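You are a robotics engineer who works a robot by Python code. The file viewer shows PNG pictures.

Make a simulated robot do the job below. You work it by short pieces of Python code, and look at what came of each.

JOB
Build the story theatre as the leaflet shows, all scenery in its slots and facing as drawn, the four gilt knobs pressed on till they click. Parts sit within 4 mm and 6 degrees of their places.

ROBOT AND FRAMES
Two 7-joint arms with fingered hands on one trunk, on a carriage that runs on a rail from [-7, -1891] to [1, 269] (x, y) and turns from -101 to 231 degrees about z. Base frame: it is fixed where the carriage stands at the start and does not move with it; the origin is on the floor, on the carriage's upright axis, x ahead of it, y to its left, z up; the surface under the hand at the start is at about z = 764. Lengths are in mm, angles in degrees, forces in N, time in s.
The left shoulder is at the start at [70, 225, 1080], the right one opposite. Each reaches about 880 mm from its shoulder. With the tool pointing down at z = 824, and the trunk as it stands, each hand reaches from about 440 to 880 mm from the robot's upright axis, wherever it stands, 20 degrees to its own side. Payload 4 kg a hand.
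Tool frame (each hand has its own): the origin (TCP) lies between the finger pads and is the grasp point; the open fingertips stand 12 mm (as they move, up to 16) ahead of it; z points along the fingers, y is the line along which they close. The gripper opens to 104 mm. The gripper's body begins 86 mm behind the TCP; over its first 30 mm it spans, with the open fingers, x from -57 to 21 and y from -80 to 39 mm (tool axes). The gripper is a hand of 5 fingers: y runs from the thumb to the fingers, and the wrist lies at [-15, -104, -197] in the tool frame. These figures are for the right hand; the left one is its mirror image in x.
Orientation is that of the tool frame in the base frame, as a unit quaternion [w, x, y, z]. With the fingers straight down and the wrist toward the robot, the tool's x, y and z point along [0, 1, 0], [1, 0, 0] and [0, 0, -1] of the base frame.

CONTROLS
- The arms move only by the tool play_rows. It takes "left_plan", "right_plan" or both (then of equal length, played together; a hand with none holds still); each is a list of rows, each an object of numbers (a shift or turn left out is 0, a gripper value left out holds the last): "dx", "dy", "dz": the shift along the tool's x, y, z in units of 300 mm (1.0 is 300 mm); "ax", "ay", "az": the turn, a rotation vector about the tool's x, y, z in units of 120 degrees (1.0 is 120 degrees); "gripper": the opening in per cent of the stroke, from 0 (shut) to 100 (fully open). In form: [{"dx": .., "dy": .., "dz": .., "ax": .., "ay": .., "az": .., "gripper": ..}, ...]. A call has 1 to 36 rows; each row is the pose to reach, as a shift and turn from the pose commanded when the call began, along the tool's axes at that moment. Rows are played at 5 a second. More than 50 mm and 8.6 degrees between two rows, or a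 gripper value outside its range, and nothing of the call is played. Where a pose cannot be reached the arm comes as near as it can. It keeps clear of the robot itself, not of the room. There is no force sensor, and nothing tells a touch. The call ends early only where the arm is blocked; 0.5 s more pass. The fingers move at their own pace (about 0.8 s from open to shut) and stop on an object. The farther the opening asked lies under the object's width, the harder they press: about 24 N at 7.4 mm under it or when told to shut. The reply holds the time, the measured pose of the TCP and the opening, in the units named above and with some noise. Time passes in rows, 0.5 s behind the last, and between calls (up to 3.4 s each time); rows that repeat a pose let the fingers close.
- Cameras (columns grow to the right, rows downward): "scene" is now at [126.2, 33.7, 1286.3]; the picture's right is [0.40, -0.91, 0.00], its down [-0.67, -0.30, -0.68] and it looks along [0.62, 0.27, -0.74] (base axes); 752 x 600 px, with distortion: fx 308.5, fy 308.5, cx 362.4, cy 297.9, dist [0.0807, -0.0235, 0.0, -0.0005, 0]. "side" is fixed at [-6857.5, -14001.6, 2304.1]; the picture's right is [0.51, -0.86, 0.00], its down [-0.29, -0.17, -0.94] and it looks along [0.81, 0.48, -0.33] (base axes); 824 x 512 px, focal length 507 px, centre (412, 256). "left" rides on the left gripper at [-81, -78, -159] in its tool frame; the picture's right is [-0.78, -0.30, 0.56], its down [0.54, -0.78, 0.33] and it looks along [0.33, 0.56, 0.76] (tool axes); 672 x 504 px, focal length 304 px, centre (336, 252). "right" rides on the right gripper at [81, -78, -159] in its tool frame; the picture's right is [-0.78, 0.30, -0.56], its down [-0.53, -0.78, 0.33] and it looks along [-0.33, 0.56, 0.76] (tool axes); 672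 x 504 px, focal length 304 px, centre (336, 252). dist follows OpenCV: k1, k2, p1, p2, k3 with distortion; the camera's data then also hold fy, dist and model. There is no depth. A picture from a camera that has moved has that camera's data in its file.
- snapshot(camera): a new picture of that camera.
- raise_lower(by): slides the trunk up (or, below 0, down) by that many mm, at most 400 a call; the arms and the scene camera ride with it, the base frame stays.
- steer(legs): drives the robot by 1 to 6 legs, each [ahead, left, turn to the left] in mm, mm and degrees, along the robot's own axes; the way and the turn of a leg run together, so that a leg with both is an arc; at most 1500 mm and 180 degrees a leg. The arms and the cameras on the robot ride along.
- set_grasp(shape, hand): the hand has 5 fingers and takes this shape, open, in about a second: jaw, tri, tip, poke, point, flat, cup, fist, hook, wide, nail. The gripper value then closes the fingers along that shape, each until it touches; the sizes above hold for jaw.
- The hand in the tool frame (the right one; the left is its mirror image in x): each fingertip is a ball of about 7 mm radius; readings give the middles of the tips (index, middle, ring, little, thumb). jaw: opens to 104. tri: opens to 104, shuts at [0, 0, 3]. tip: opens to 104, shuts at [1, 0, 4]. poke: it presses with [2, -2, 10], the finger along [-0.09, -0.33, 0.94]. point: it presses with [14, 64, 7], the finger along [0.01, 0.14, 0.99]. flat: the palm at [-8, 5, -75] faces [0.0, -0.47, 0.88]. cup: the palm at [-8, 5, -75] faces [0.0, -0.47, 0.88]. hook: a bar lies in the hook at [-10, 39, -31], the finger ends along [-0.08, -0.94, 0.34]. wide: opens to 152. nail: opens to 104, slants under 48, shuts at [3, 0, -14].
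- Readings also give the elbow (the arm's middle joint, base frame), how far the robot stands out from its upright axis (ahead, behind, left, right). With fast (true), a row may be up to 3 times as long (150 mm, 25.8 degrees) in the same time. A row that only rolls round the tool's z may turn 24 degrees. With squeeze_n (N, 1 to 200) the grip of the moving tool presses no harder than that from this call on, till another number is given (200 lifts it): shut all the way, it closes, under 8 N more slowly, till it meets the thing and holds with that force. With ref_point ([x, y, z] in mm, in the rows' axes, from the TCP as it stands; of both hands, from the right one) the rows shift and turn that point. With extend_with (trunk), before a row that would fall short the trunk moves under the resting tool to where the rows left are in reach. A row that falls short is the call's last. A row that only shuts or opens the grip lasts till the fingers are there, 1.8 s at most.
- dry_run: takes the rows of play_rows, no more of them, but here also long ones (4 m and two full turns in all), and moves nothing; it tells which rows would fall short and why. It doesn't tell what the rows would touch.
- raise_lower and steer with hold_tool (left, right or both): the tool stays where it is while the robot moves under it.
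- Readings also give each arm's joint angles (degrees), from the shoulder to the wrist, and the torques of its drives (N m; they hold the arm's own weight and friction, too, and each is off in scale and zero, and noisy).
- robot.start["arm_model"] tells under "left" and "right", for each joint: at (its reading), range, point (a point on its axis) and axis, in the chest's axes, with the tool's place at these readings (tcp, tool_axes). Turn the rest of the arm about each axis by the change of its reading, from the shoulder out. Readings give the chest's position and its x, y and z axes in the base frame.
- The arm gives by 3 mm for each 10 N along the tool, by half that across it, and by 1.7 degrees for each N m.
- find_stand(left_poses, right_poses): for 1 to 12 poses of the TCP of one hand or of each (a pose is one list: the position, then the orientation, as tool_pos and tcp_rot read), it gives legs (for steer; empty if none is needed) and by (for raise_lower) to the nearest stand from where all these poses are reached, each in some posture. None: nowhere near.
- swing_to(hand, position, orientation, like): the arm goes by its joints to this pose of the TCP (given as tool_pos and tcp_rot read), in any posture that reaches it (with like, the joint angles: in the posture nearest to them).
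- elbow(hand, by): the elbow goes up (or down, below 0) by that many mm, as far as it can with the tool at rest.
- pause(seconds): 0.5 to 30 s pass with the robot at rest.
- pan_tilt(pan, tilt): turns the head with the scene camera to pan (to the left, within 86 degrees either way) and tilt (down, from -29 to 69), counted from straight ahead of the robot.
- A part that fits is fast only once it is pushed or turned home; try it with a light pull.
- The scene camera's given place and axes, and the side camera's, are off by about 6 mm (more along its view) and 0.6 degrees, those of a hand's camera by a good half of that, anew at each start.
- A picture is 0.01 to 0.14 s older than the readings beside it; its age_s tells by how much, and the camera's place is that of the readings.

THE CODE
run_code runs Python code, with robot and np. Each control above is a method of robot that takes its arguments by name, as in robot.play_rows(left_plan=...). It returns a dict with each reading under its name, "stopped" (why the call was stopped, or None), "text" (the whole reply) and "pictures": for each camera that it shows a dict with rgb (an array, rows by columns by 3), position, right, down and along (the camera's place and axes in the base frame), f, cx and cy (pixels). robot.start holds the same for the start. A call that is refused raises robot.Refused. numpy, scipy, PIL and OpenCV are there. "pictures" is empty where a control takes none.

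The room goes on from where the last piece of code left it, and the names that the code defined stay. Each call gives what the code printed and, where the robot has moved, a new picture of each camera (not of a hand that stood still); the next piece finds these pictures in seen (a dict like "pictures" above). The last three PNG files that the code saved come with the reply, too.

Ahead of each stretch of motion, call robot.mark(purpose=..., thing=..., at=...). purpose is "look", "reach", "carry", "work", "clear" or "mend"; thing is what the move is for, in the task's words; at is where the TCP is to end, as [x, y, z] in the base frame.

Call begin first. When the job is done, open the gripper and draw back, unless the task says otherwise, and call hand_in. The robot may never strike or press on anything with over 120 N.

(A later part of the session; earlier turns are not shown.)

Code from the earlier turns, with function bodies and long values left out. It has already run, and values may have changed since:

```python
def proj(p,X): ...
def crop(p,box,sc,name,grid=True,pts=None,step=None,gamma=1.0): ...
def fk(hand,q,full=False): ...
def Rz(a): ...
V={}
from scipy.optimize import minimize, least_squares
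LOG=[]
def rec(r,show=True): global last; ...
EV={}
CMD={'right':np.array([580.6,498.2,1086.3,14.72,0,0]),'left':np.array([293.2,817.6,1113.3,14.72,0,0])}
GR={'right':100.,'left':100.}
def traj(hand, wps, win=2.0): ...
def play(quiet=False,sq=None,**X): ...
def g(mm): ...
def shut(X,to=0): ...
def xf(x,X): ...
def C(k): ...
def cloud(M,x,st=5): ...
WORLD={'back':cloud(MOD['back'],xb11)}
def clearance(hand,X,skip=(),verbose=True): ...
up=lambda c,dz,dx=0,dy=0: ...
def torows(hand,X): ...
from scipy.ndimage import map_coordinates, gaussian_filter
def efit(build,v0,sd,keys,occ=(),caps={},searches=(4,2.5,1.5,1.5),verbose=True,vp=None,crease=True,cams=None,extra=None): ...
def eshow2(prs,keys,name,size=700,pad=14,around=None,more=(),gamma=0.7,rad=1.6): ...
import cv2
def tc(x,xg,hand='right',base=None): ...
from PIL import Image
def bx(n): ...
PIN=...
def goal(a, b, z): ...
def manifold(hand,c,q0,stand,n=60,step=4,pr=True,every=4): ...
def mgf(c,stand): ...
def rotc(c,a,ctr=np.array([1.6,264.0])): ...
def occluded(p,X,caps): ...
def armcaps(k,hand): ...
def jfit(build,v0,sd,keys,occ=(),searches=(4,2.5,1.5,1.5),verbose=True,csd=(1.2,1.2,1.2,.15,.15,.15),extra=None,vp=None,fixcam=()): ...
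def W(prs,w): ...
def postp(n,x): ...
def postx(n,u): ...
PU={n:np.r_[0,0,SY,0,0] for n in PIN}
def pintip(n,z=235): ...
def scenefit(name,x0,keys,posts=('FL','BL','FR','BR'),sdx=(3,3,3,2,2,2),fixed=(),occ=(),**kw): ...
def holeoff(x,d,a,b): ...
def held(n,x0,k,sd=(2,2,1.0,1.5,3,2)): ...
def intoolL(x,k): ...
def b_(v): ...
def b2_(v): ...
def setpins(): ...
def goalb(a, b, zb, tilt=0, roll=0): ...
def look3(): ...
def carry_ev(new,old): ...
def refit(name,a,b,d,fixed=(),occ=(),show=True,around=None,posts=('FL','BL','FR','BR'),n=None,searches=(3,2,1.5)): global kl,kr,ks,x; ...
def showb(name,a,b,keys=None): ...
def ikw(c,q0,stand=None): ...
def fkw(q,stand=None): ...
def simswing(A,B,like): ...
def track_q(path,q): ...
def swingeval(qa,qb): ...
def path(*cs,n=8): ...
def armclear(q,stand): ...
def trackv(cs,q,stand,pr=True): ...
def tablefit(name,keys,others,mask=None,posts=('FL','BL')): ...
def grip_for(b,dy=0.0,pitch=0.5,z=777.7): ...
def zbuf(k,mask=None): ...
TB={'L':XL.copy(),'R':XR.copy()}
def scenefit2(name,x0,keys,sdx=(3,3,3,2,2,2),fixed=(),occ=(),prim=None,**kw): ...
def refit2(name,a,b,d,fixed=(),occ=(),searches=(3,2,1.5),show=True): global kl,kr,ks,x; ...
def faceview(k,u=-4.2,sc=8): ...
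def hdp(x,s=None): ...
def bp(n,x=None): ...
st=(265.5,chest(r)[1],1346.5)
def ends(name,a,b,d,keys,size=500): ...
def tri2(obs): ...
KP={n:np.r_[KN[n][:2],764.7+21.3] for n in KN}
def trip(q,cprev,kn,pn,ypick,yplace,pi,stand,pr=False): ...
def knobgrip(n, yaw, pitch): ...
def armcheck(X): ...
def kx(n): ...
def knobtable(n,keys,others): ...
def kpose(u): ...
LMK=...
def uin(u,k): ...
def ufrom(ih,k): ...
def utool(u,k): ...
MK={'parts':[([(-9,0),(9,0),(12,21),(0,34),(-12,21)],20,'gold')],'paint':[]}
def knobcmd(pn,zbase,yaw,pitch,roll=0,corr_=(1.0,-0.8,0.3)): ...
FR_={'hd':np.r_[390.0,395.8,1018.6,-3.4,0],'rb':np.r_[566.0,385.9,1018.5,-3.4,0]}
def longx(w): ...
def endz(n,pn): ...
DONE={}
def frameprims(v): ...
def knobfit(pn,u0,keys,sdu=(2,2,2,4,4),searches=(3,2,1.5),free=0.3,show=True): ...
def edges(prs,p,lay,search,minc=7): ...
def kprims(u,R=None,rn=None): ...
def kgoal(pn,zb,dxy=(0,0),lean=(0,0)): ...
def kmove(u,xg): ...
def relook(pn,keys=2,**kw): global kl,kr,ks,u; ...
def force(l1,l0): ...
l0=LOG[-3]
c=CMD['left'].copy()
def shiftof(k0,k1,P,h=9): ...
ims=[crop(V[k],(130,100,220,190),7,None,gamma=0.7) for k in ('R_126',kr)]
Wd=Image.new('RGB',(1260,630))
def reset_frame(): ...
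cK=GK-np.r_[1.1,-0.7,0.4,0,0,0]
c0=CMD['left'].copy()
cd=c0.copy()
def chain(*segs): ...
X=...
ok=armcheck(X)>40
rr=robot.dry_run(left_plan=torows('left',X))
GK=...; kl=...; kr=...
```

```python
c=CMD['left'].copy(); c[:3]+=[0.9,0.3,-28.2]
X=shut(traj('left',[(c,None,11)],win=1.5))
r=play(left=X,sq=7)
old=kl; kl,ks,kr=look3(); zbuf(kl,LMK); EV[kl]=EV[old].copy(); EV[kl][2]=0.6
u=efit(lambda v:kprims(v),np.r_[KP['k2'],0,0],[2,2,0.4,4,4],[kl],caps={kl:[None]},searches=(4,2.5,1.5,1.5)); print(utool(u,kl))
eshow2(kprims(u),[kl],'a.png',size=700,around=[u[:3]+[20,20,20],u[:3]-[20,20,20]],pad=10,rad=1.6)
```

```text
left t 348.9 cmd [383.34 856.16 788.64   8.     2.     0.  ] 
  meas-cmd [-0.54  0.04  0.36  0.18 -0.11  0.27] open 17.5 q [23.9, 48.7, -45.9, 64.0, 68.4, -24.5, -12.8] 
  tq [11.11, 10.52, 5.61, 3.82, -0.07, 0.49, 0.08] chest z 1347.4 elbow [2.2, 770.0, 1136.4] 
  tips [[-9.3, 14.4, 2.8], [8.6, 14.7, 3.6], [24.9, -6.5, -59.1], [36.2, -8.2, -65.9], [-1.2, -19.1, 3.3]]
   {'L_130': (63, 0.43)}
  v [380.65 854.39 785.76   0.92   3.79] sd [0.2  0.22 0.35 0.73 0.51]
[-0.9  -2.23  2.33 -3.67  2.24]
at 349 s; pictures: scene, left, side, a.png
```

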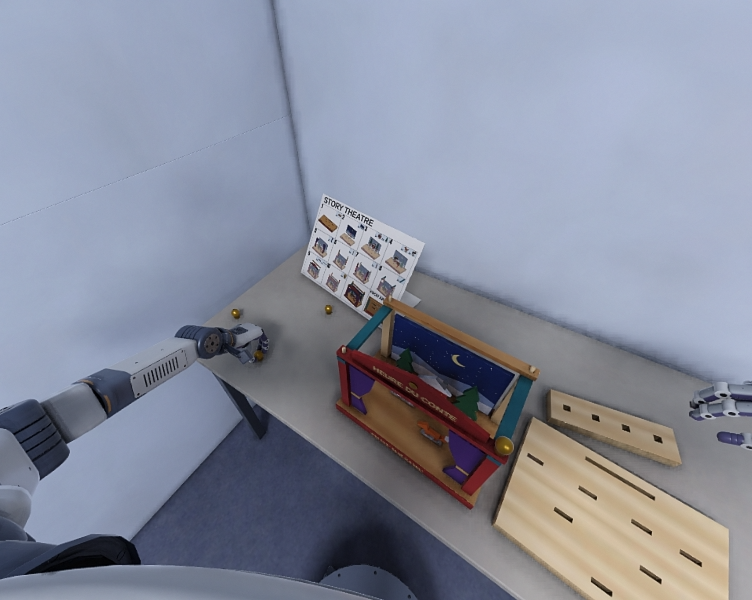

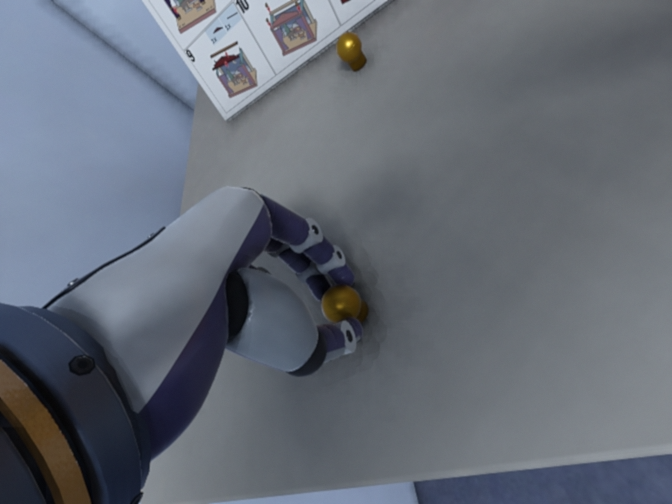

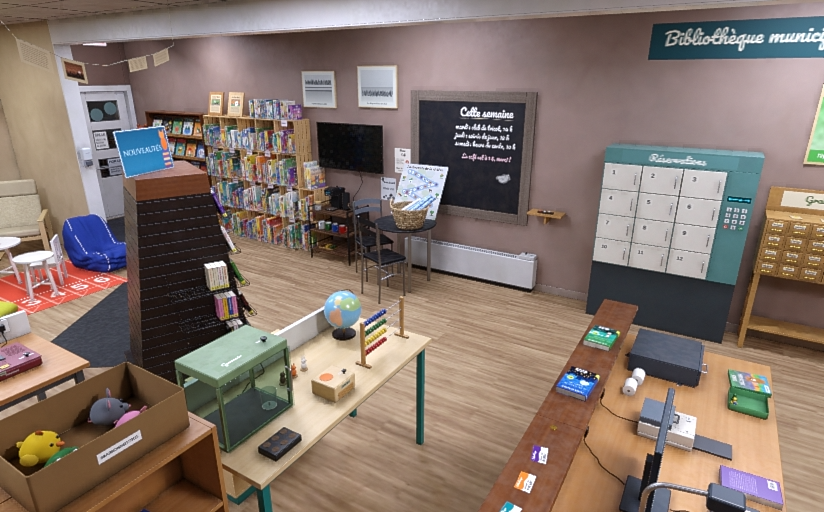

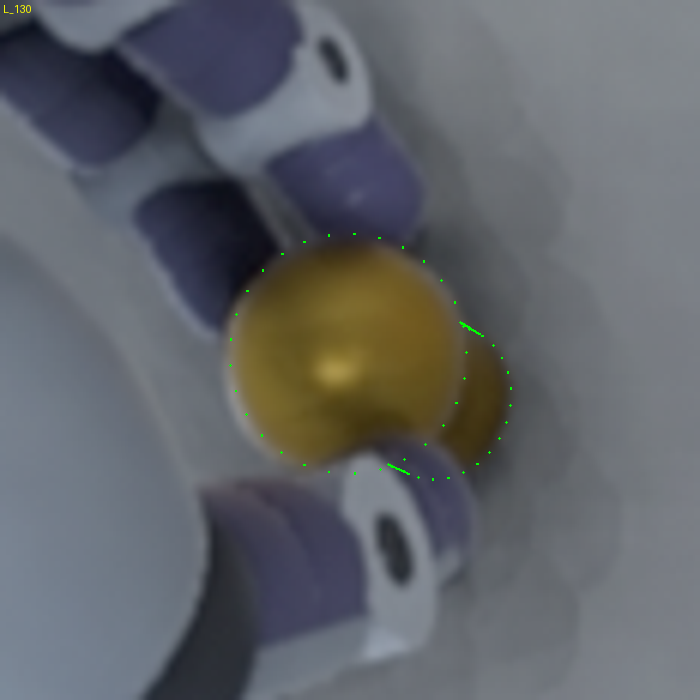

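```python
setpins(); ih=uin(u,kl)
xk=kpose(u); xg=np.r_[PIN['FL'],1038.5,-6,0.3,1.2]
cH=tc(xk,xg,'left'); print(cH); c0=CMD['left'].copy()
X=traj('left',[(up(c0,40),None,22),(np.r_[390,760,1030,5,2,cH[5]/2],None,42),(up(cH,24,-2,50),None,40),(up(cH,12,0,6),None,26),(cH,None,12)],win=2.2)
print(np.round(X,1)); clearance('left',X); ok=armcheck(X)>40
rr=robot.dry_run(left_plan=torows('left',np.vstack([X,np.r_[up(cH,-28),0]]))); print(rr['text'])
if 'every row' in rr['text'] and ok:
    robot.mark(purpose='carry',thing='gilt knob',at=[float(v) for v in up(cH,-20)[:3]])
    r=play(left=X)
    kl,ks,kr=look3(); u=ufrom(ih,kl); EV[kr]=EV['R_126'].copy(); EV[ks]=EV['S_129'].copy()
    u=knobfit('FL',u,[kl,kr,ks],searches=(4,2.5,1.5,1.5))
```

```text
[ 402.29  554.47 1062.62    2.13    2.25   -2.66]
[[ 383.3  856.2  793.6    8.     2.     0.     0. ]
 [ 383.4  856.1  807.4    8.     2.    -0.     0. ]
 [ 383.7  851.2  832.3    7.8    2.    -0.1    0. ]
 [ 384.5  839.1  864.     7.5    2.    -0.2    0. ]
 [ 385.7  821.9  900.3    6.9    2.    -0.5    0. ]
 [ 386.9  804.5  936.7    6.4    2.    -0.7    0. ]
 [ 388.1  787.1  973.2    5.8    2.    -1.     0. ]
 [ 389.4  768.1 1007.6    5.3    2.    -1.2    0. ]
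 [ 391.2  741.8 1033.     4.7    2.    -1.5    0. ]
 [ 393.4  708.  1048.9    4.     2.1   -1.8    0. ]
 [ 395.8  671.9 1062.1    3.4    2.1   -2.1    0. ]
 [ 398.2  636.1 1074.8    2.7    2.2   -2.4    0. ]
 [ 400.1  604.2 1081.1    2.3    2.2   -2.6    0. ]
 [ 401.5  578.2 1079.     2.1    2.2   -2.7    0. ]
 [ 402.1  562.2 1071.1    2.1    2.2   -2.7    0. ]
 [ 402.3  555.7 1065.     2.1    2.2   -2.7    0. ]
 [ 402.3  554.5 1062.6    2.1    2.2   -2.7    0. ]]
clearance (mm,row,part): {'pFL': (19.2, 16, 4), 'hd': (18.4, 16, 0)}
arm clearance 183 margin 16 [ 37.  45. -47. 128.  35. -80.  44.]
every row is in reach
left fingertips at the last pose, as now bent (base frame): [[417.0, 545.0, 1031.0], [416.0, 563.0, 1031.0], [390.0, 581.0, 1093.0], [389.0, 592.0, 1098.0], [383.0, 553.0, 1031.0]]
left t 352.7 cmd [ 402.29  554.47 1062.62    2.13    2.25   -2.66] 
  meas-cmd [ 0.51 -0.37 -1.42  0.29  0.29 -0.15] open 17.5 q [35.8, 44.2, -46.7, 128.4, 34.5, -80.4, 44.2] 
  tq [10.8, 4.35, 5.1, 4.28, -0.69, 0.58, 0.09] chest z 1348.2 elbow [58.3, 765.9, 1151.4] 
  tips [[-9.3, 14.4, 2.8], [8.6, 14.7, 3.6], [24.9, -5.3, -65.1], [37.0, -6.0, -68.7], [-0.5, -18.4, 3.3]]
   {'L_131': (694, 0.27), 'R_131': (682, 0.33), 'S_131': (604, 0.11)}
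   L_131 [-1.06  0.72  0.83  0.01 -0.11  0.04]
   R_131 [-1.89  0.71  0.53  0.   -0.   -0.27]
   S_131 [-0.78  0.17 -0.84 -0.06 -0.13  0.02]
  piece [ 401.16  552.57 1058.97   -3.42    0.07  389.7   396.19 1018.9    -3.46    0.05  565.52  385.53 1018.04   -3.25   -0.06] sd [0.3  0.32 0.35 0.53 0.47 0.19 0.34 0.18 0.06 0.07 0.27 0.34 0.21 0.09 0.07]
   {'FL': [398.8, 552.6], 'BL': [575.3, 543.7], 'FR': [381.2, 239.2], 'BR': [556.8, 228.6]} {'L': [487.13, 548.3, -93.06], 'R': [468.99, 234.02, -93.42]}
  KNOB base-pintip [ 3.61 -0.04  7.11] base over beam 18.68 beam top 1019.03 lean [-3.4  0.1] in tool [-0.66 -2.27  2.9  -2.62 -0.74] tool-cmd [ 0.97 -1.02 -0.68  0.24  0.43 -0.03]
at 353 s; pictures: scene, left, side, a.png
```

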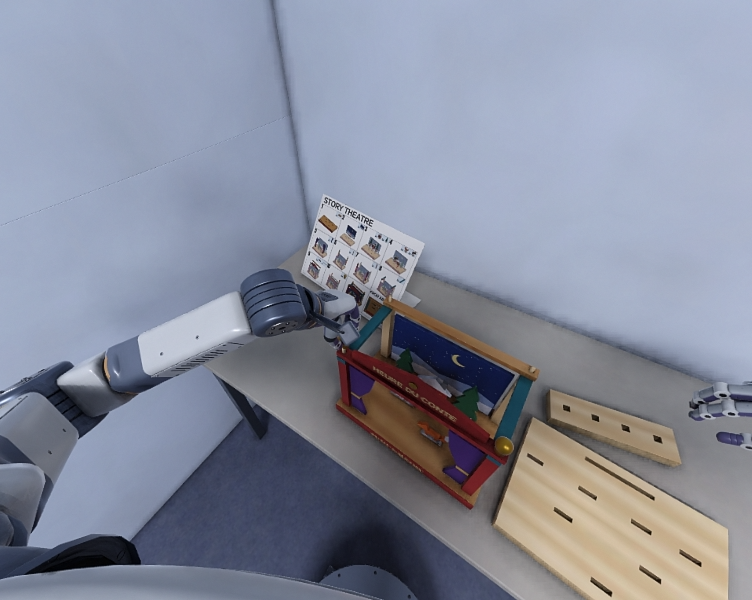

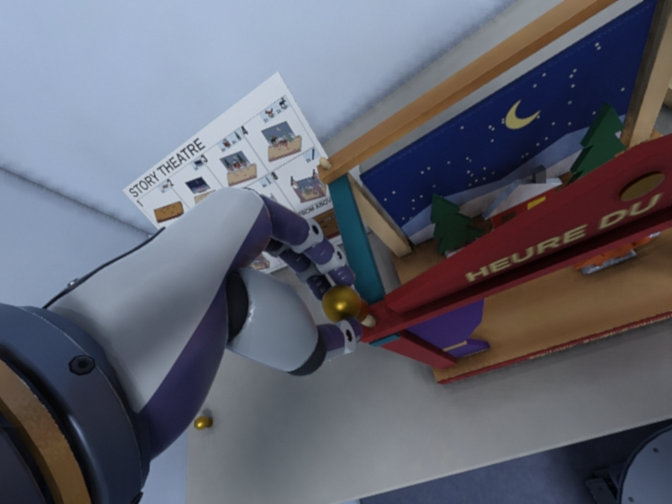

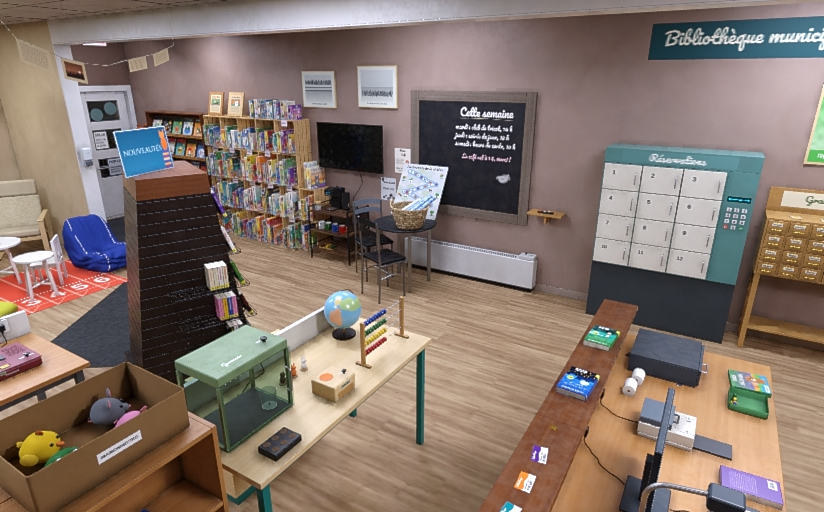

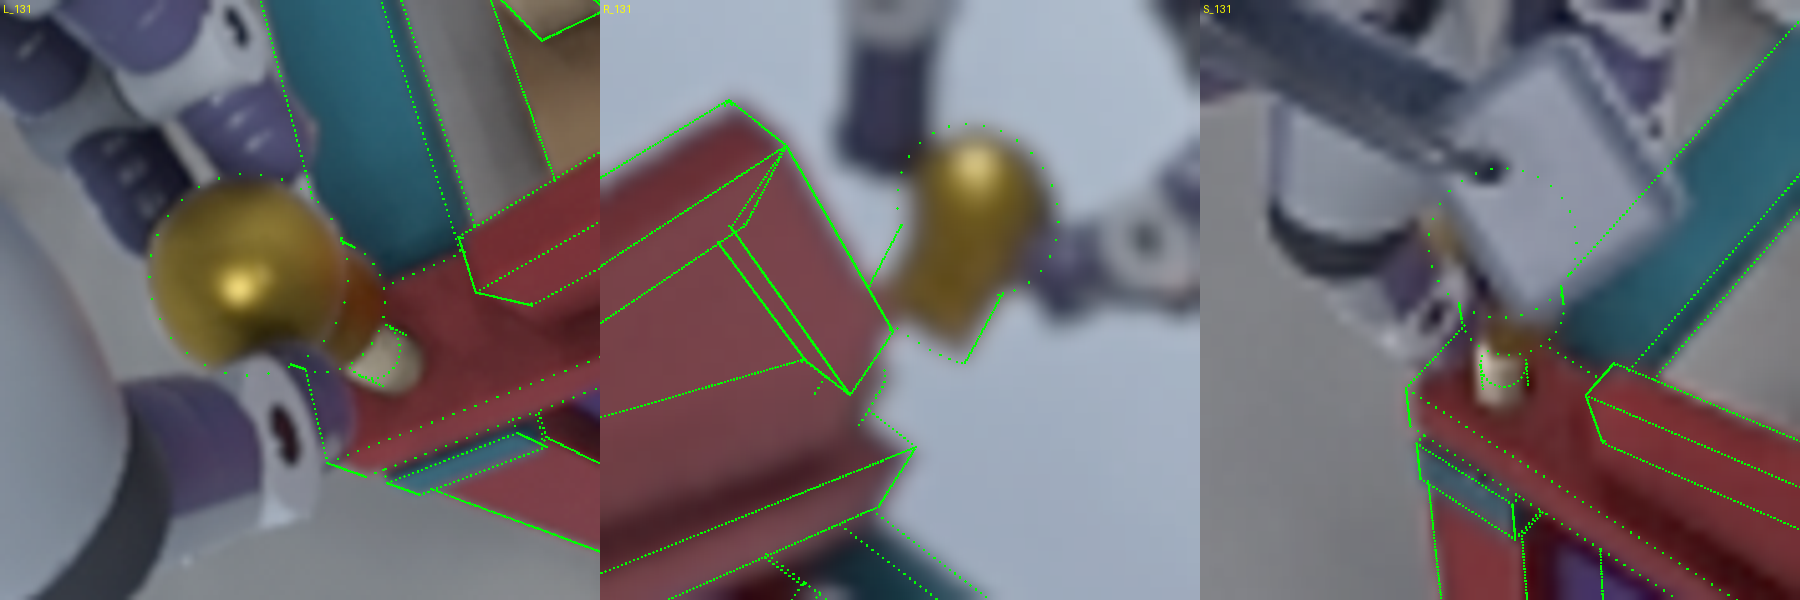

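```python
ims=[crop(V[k],(310,272,390,337),11,None,gamma=0.6,step=5) for k in ('L_130',kl)]; Wd=Image.new('RGB',(1760,715)); [Wd.paste(im,(880*i,0)) for i,im in enumerate(ims)]; Wd.save('a.png')
pts=[(proj(C(kl),xf(kpose(u),[(8.9*np.cos(a),8.9*np.sin(a),0)]))[0]) for a in np.linspace(0,6.28,24)]+[proj(C(kl),pintip('FL',z)+[4*np.cos(a),4*np.sin(a),0])[0] for a in np.linspace(0,6.28,14) for z in (224,)]
crop(V[kl],(330,285,390,340),15,'b.png',gamma=0.6,step=5,pts=pts)
print(ufrom(ih,kl))
```

```text
[ 401.18  552.36 1059.55   -0.4     1.  ]
at 353 s; pictures: a.png, b.png
```

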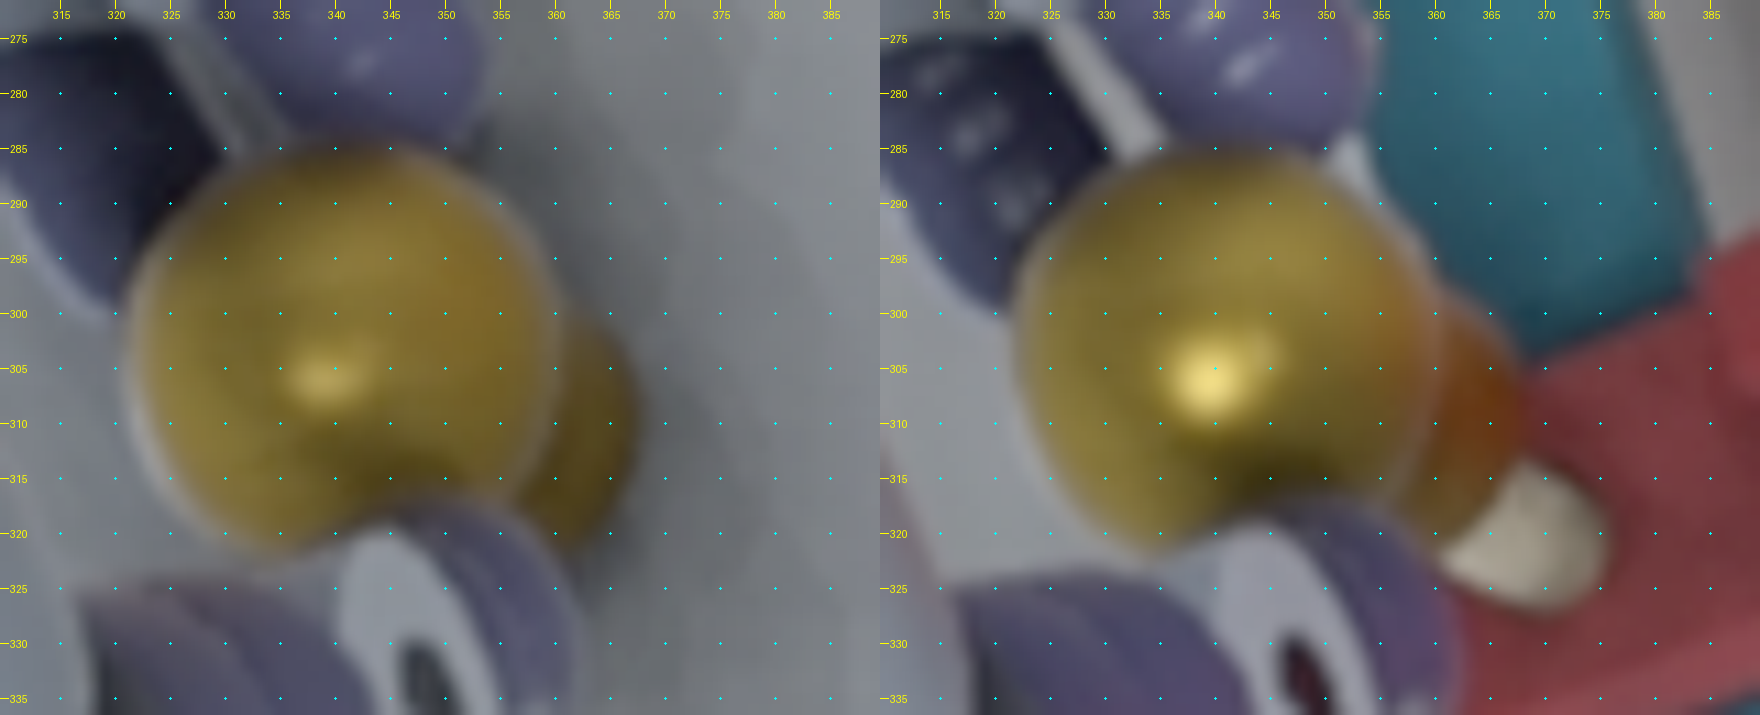

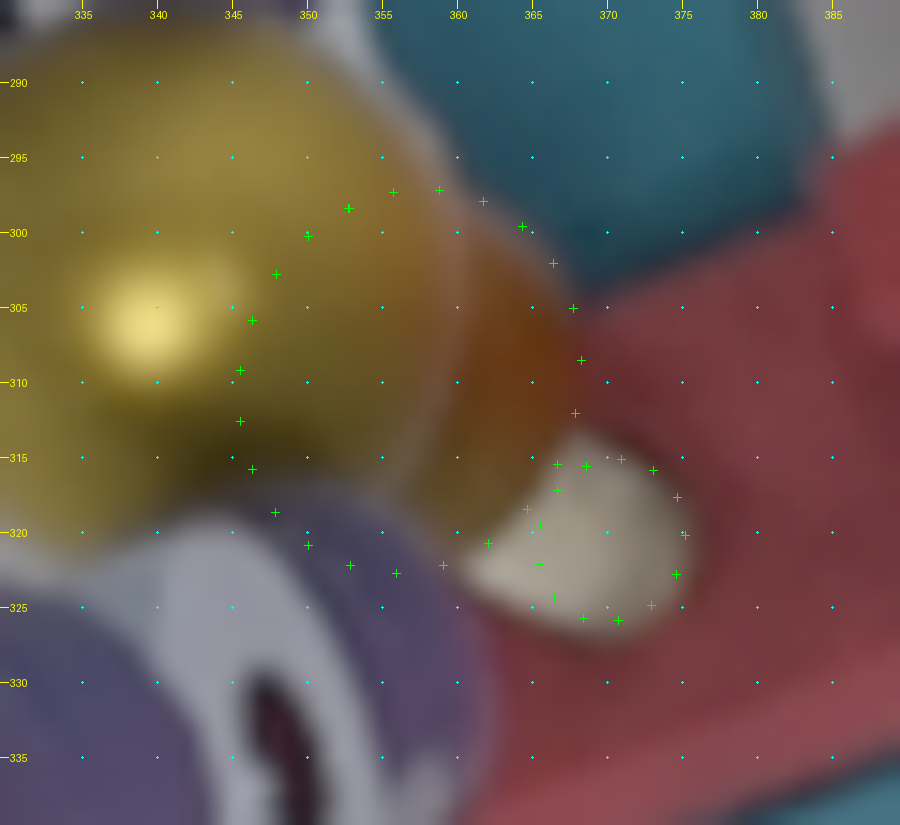

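```python
c1=kmove(u,kgoal('FL',1033.5,(0,0.1),(-0.8,0))); c2=up(c1,-8); print(c1-CMD['left'])
X=traj('left',[(c1,None,3),(c2,None,3)],win=1.0); print(np.round(X,1))
r=play(left=X); l0=LOG[-2]; print(force(last,l0))
relook('FL',keys=3,searches=(4,2.5,1.5))
```

```text
[-2.47  0.17 -4.23 -0.   -2.62  0.02]
[[ 401.7  554.5 1061.6    2.1    1.6   -2.7    0. ]
 [ 400.4  554.6 1059.3    2.1    0.2   -2.6    0. ]
 [ 399.8  554.6 1056.8    2.1   -0.4   -2.6    0. ]
 [ 399.8  554.6 1054.2    2.1   -0.4   -2.6    0. ]
 [ 399.8  554.6 1051.6    2.1   -0.4   -2.6    0. ]
 [ 399.8  554.6 1050.4    2.1   -0.4   -2.6    0. ]]
left t 354.4 cmd [ 399.82  554.64 1050.39    2.12   -0.38   -2.63] 
  meas-cmd [-0.62 -0.34  2.01  0.31  0.48 -0.12] open 17.7 q [35.9, 43.9, -47.1, 127.1, 35.9, -81.3, 43.5] 
  tq [9.26, 4.67, 3.57, 2.87, -0.27, -0.17, 0.06] chest z 1346.7 elbow [59.3, 768.6, 1150.8] 
  tips [[-9.1, 13.8, 4.2], [9.5, 14.3, 3.5], [24.9, -5.3, -65.1], [37.0, -6.0, -68.7], [-0.8, -19.7, 3.6]]
[ 0.6  0.3 -5. ]
   {'L_132': (680, 0.25), 'R_132': (687, 0.36), 'S_132': (608, 0.11)}
   L_132 [-1.74  0.36  0.91 -0.05 -0.12  0.03]
   R_132 [-1.93  1.22  1.83 -0.08 -0.01 -0.19]
   S_132 [-0.93  0.17 -1.04 -0.07 -0.14  0.03]
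  piece [ 396.89  552.85 1050.57   -1.67    2.24  389.9   396.24 1018.99   -3.53    0.09  565.79  385.47 1017.99   -3.37   -0.12] sd [0.3  0.32 0.36 0.66 0.54 0.19 0.33 0.18 0.06 0.07 0.27 0.34 0.21 0.09 0.07]
   {'FL': [399.9, 552.5], 'BL': [575.9, 543.6], 'FR': [381.0, 239.0], 'BR': [556.6, 228.8]} {'L': [487.75, 548.13, -93.03], 'R': [468.86, 234.03, -93.35]}
  KNOB base-pintip [-2.39  1.22 -1.31] base over beam 10.06 beam top 1019.23 lean [-1.7  2.2] in tool [-0.74 -2.41  1.8  -4.91 -1.62] tool-cmd [-0.57 -0.86  1.94  0.26  0.52 -0.1 ]
at 354 s; pictures: scene, left, side, a.png
```

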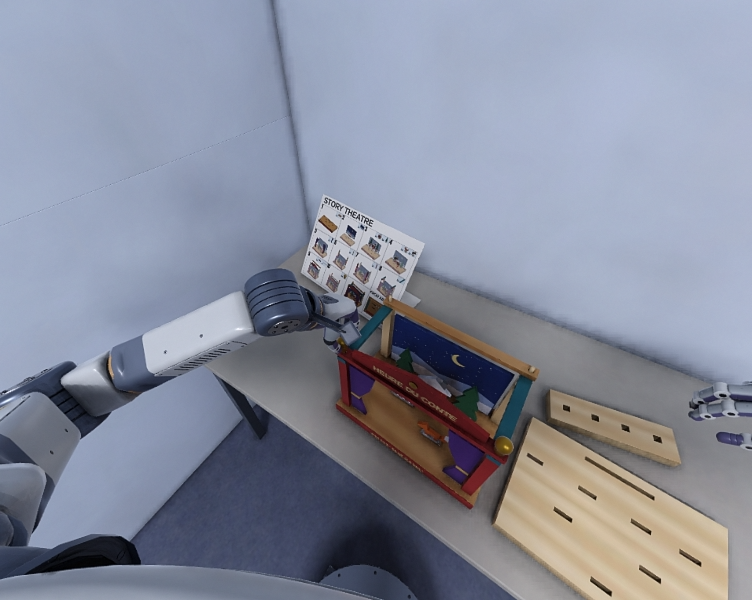

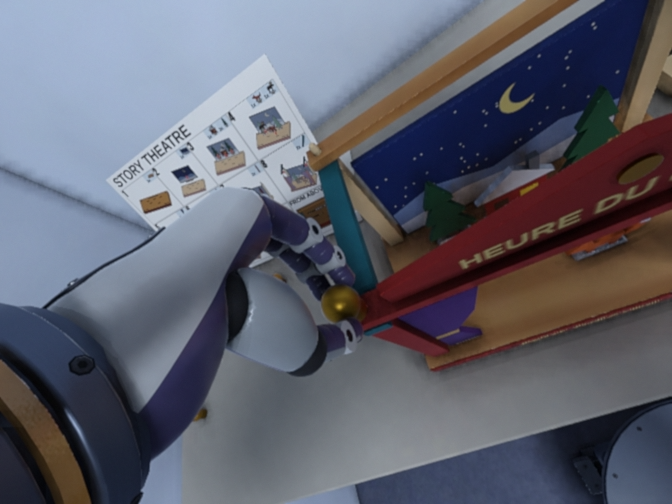

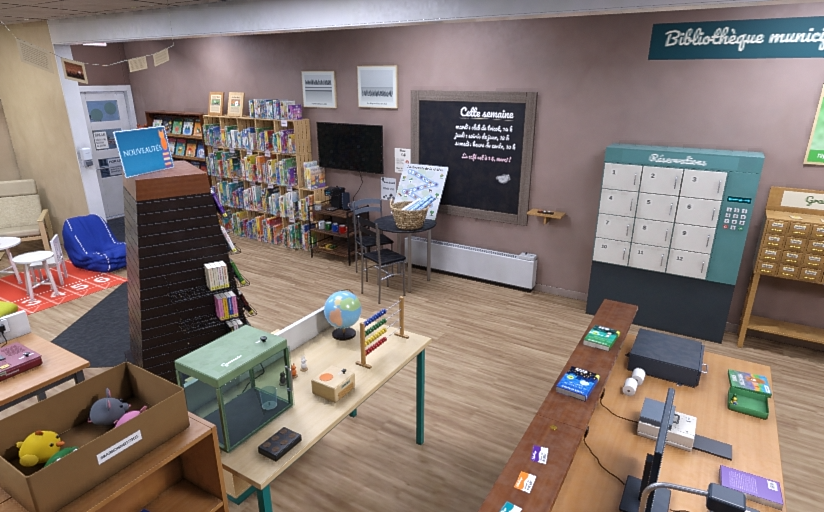

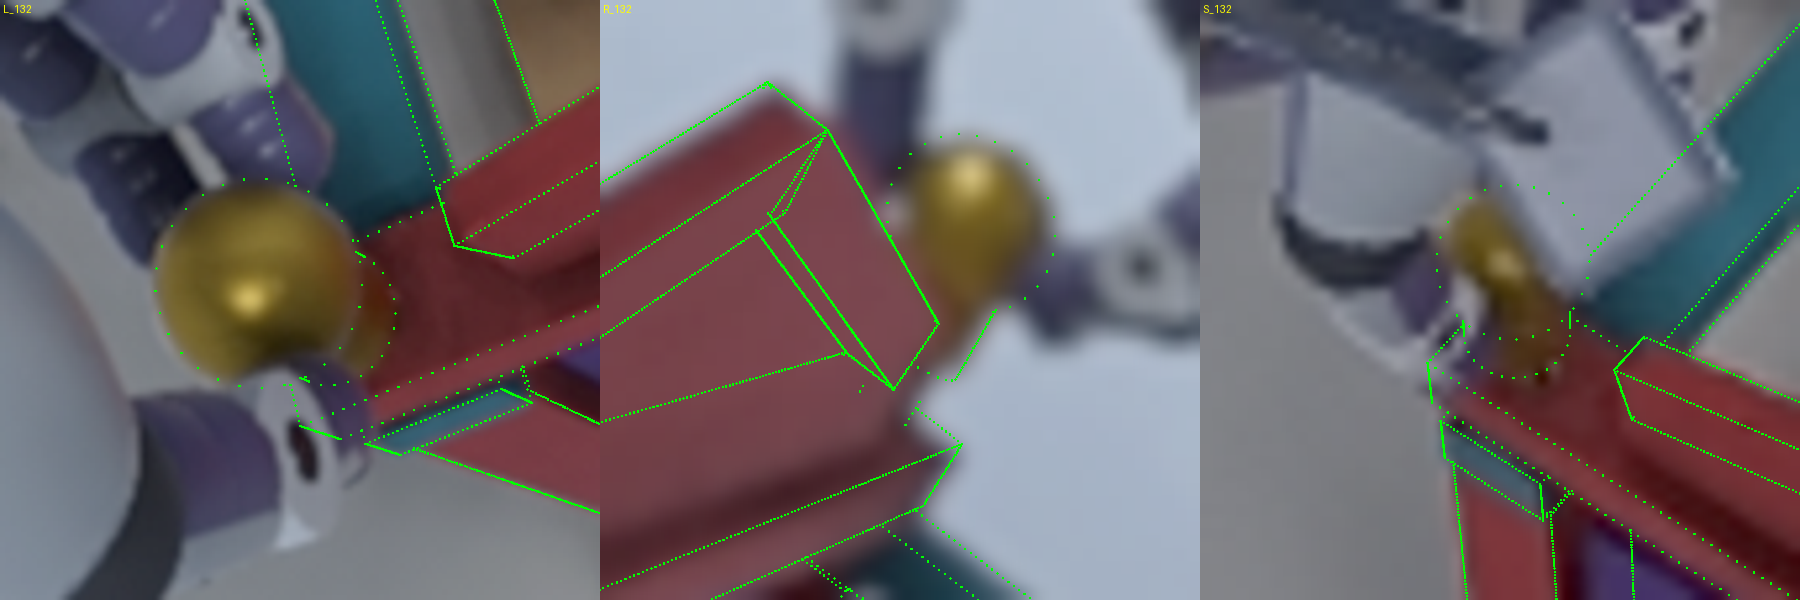

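```python
robot.mark(purpose='mend',thing='gilt knob',at=[float(v) for v in up(CMD['left'],6,1.6,-0.4)[:3]])
c1=up(CMD['left'],4); c2=up(CMD['left'],6.5,1.6,-0.4)
X=traj('left',[(c1,None,4),(c2,None,3)],win=0.8)
r=play(left=X); print(force(last,l0))
relook('FL',keys=3,searches=(4,2.5,1.5))
def closeup(pn,name='b.png'):
    pts=[(proj(C(kl),xf(kpose(u),[(8.9*np.cos(a),8.9*np.sin(a),0)]))[0]) for a in np.linspace(0,6.28,24)]+[proj(C(kl),pintip(pn,224)+[4*np.cos(a),4*np.sin(a),0])[0] for a in np.linspace(0,6.28,14)]
    crop(V[kl],(315,278,385,340),13,name,gamma=0.55,step=5,pts=pts)
closeup('FL')
```

```text
left t 355.3 cmd [ 401.42  554.24 1056.89    2.12   -0.38   -2.63] 
  meas-cmd [-0.12 -0.84 -1.09  0.22  0.16 -0.12] open 17.6 q [36.7, 43.4, -47.1, 126.8, 36.5, -82.2, 43.4] 
  tq [11.54, 4.3, 5.18, 3.99, -0.46, 0.39, 0.02] chest z 1349.9 elbow [65.4, 765.4, 1149.6] 
  tips [[-8.7, 15.0, 4.5], [8.8, 14.2, 3.6], [24.9, -5.3, -65.1], [37.0, -6.0, -68.7], [-0.8, -19.7, 3.6]]
[0.7 0.3 0.3]
   {'L_133': (695, 0.25), 'R_133': (704, 0.35), 'S_133': (606, 0.11)}
   L_133 [-0.71  0.78  0.24 -0.03 -0.08  0.07]
   R_133 [-1.9   0.93  1.72 -0.06 -0.   -0.2 ]
   S_133 [-0.63  0.17 -0.9  -0.05 -0.12 -0.02]
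  piece [ 399.78  552.01 1053.36   -2.16    1.    389.66  396.03 1019.1    -3.47    0.13  565.67  385.38 1017.81   -3.34   -0.14] sd [0.29 0.32 0.35 0.53 0.42 0.19 0.34 0.18 0.06 0.07 0.27 0.33 0.21 0.09 0.07]
   {'FL': [399.5, 552.4], 'BL': [575.7, 543.5], 'FR': [381.1, 238.9], 'BR': [556.6, 228.6]} {'L': [487.4, 548.01, -93.03], 'R': [468.84, 233.88, -93.34]}
  KNOB base-pintip [ 1.13 -0.05  1.48] base over beam 12.62 beam top 1019.45 lean [-2.2  1. ] in tool [-0.91 -2.35  2.41 -3.58 -2.37] tool-cmd [ 0.68 -1.11 -1.18  0.23  0.2  -0.03]
at 355 s; pictures: scene, left, side, a.png, b.png
```

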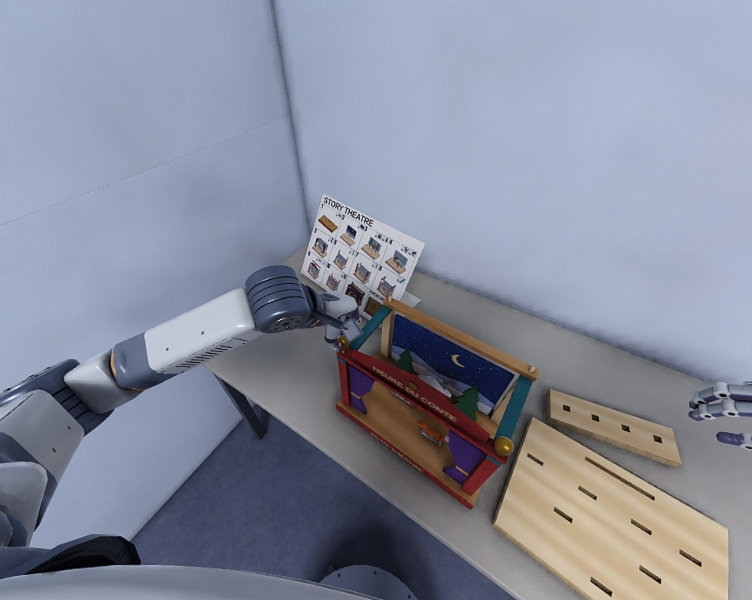

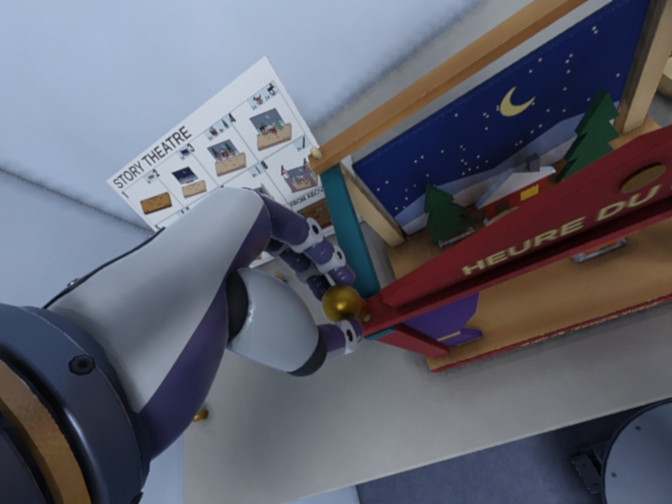

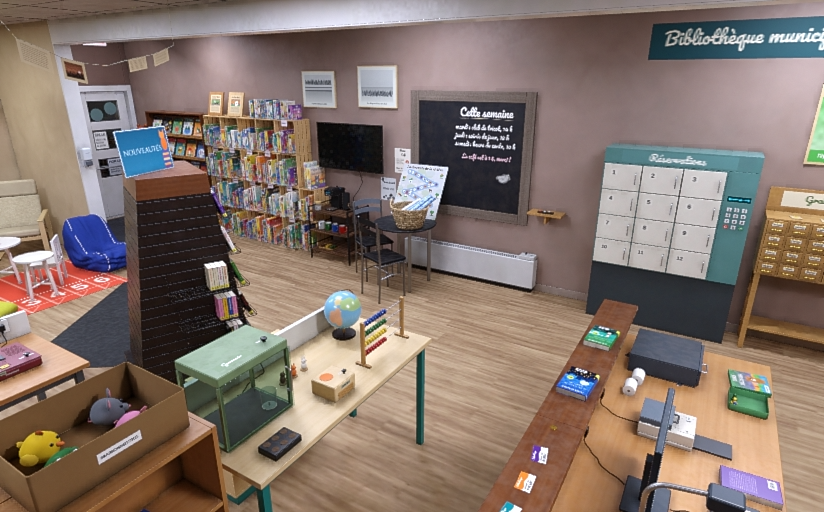

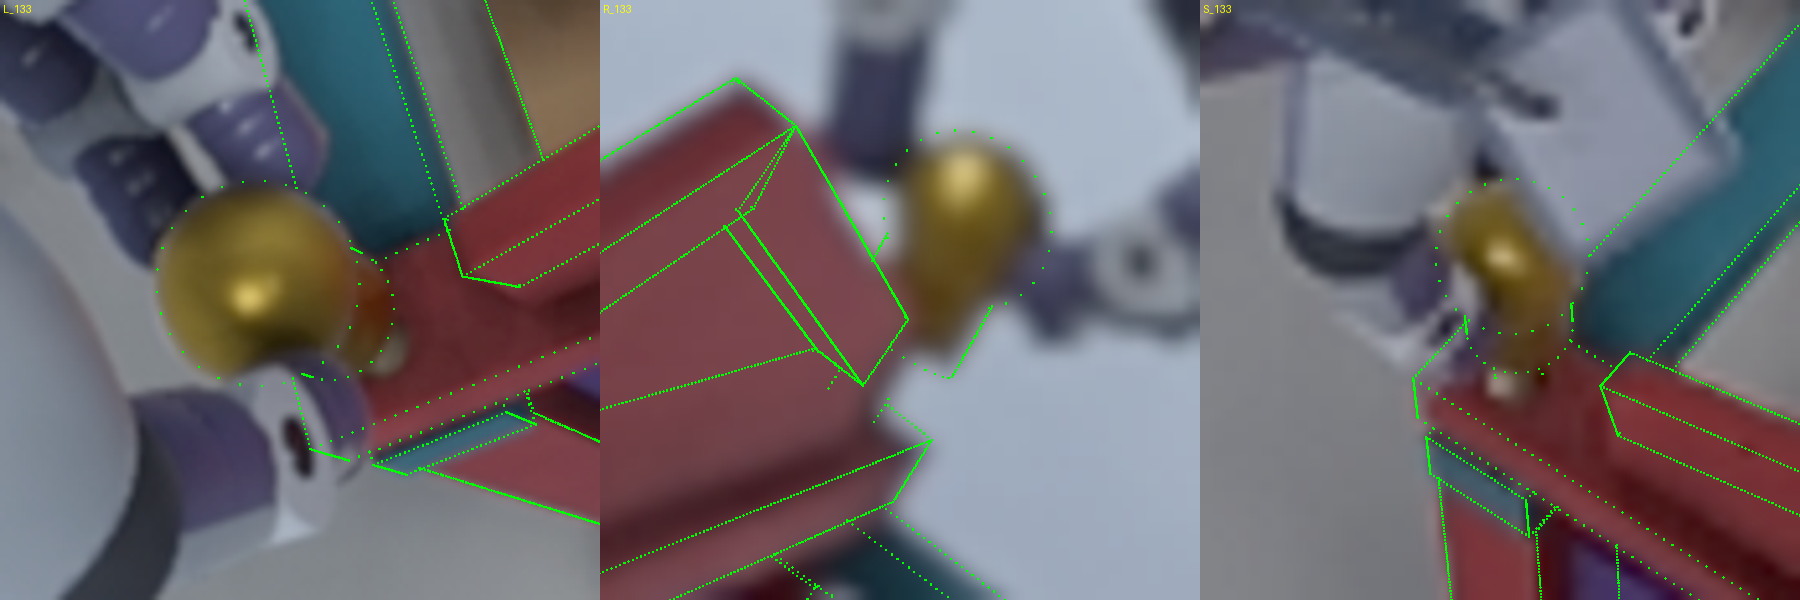

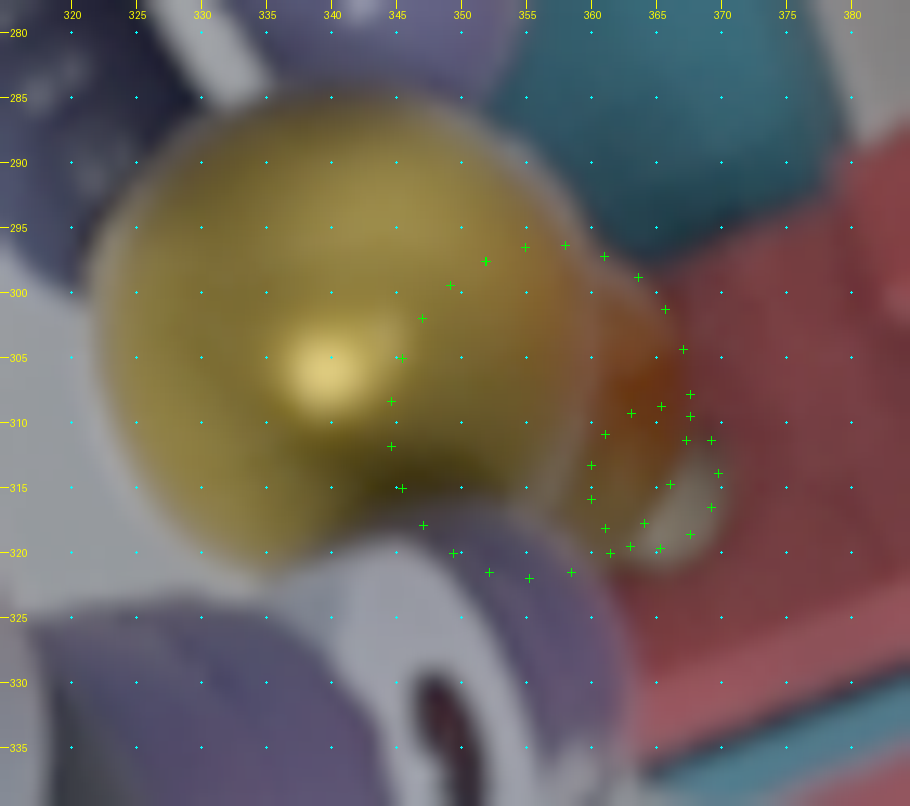

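```python
c1=up(CMD['left'],-0.8,-0.9,0.0); c2=up(c1,-6.2)
X=traj('left',[(c1,None,1.5),(c2,None,2.2)],win=0.8); print(np.round(X,1))
r=play(left=X); print(force(last,l0))
relook('FL',keys=3,searches=(4,2.5,1.5)); closeup('FL')
```

```text
[[ 400.9  554.2 1056.4    2.1   -0.4   -2.6    0. ]
 [ 400.5  554.2 1054.9    2.1   -0.4   -2.6    0. ]
 [ 400.5  554.2 1052.9    2.1   -0.4   -2.6    0. ]
 [ 400.5  554.2 1051.     2.1   -0.4   -2.6    0. ]
 [ 400.5  554.2 1049.9    2.1   -0.4   -2.6    0. ]]
left t 356.5 cmd [ 400.52  554.24 1049.89    2.12   -0.38   -2.63] 
  meas-cmd [-0.62  0.06 -0.59  0.22  0.16 -0.12] open 17.5 q [35.8, 43.6, -47.3, 126.7, 35.7, -81.3, 43.4] 
  tq [11.1, 5.01, 4.67, 4.26, -0.53, 0.54, 0.12] chest z 1349.9 elbow [58.1, 767.0, 1148.9] 
  tips [[-8.7, 15.0, 4.5], [9.5, 15.3, 5.1], [24.9, -5.3, -65.1], [37.0, -6.0, -68.7], [0.3, -18.3, 2.8]]
[-1.1  0.7  0.4]
   {'L_134': (663, 0.22), 'R_134': (699, 0.36), 'S_134': (606, 0.1)}
   L_134 [-0.96  0.95  0.01  0.06  0.02  0.08]
   R_134 [-1.48  0.58  0.81 -0.04 -0.04 -0.29]
   S_134 [-0.66  0.31 -0.79 -0.04 -0.12 -0.03]
  piece [ 398.74  553.03 1046.63    0.18   -0.48  389.43  395.78 1019.24   -3.37    0.18  565.49  385.41 1017.87   -3.28   -0.16] sd [0.3  0.32 0.36 0.61 0.57 0.19 0.34 0.18 0.06 0.07 0.27 0.34 0.22 0.09 0.07]
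   {'FL': [399.0, 552.5], 'BL': [575.1, 543.7], 'FR': [381.1, 238.8], 'BR': [556.7, 228.7]} {'L': [486.9, 548.14, -93.02], 'R': [468.9, 233.85, -93.32]}
  KNOB base-pintip [-0.3   0.34 -5.27] base over beam 5.61 beam top 1019.72 lean [ 0.2 -0.5] in tool [-0.42 -1.96  2.78 -2.23 -0.01] tool-cmd [ 0.16 -0.57 -0.52  0.21  0.16 -0.07]
at 357 s; pictures: scene, left, side, a.png, b.png
```

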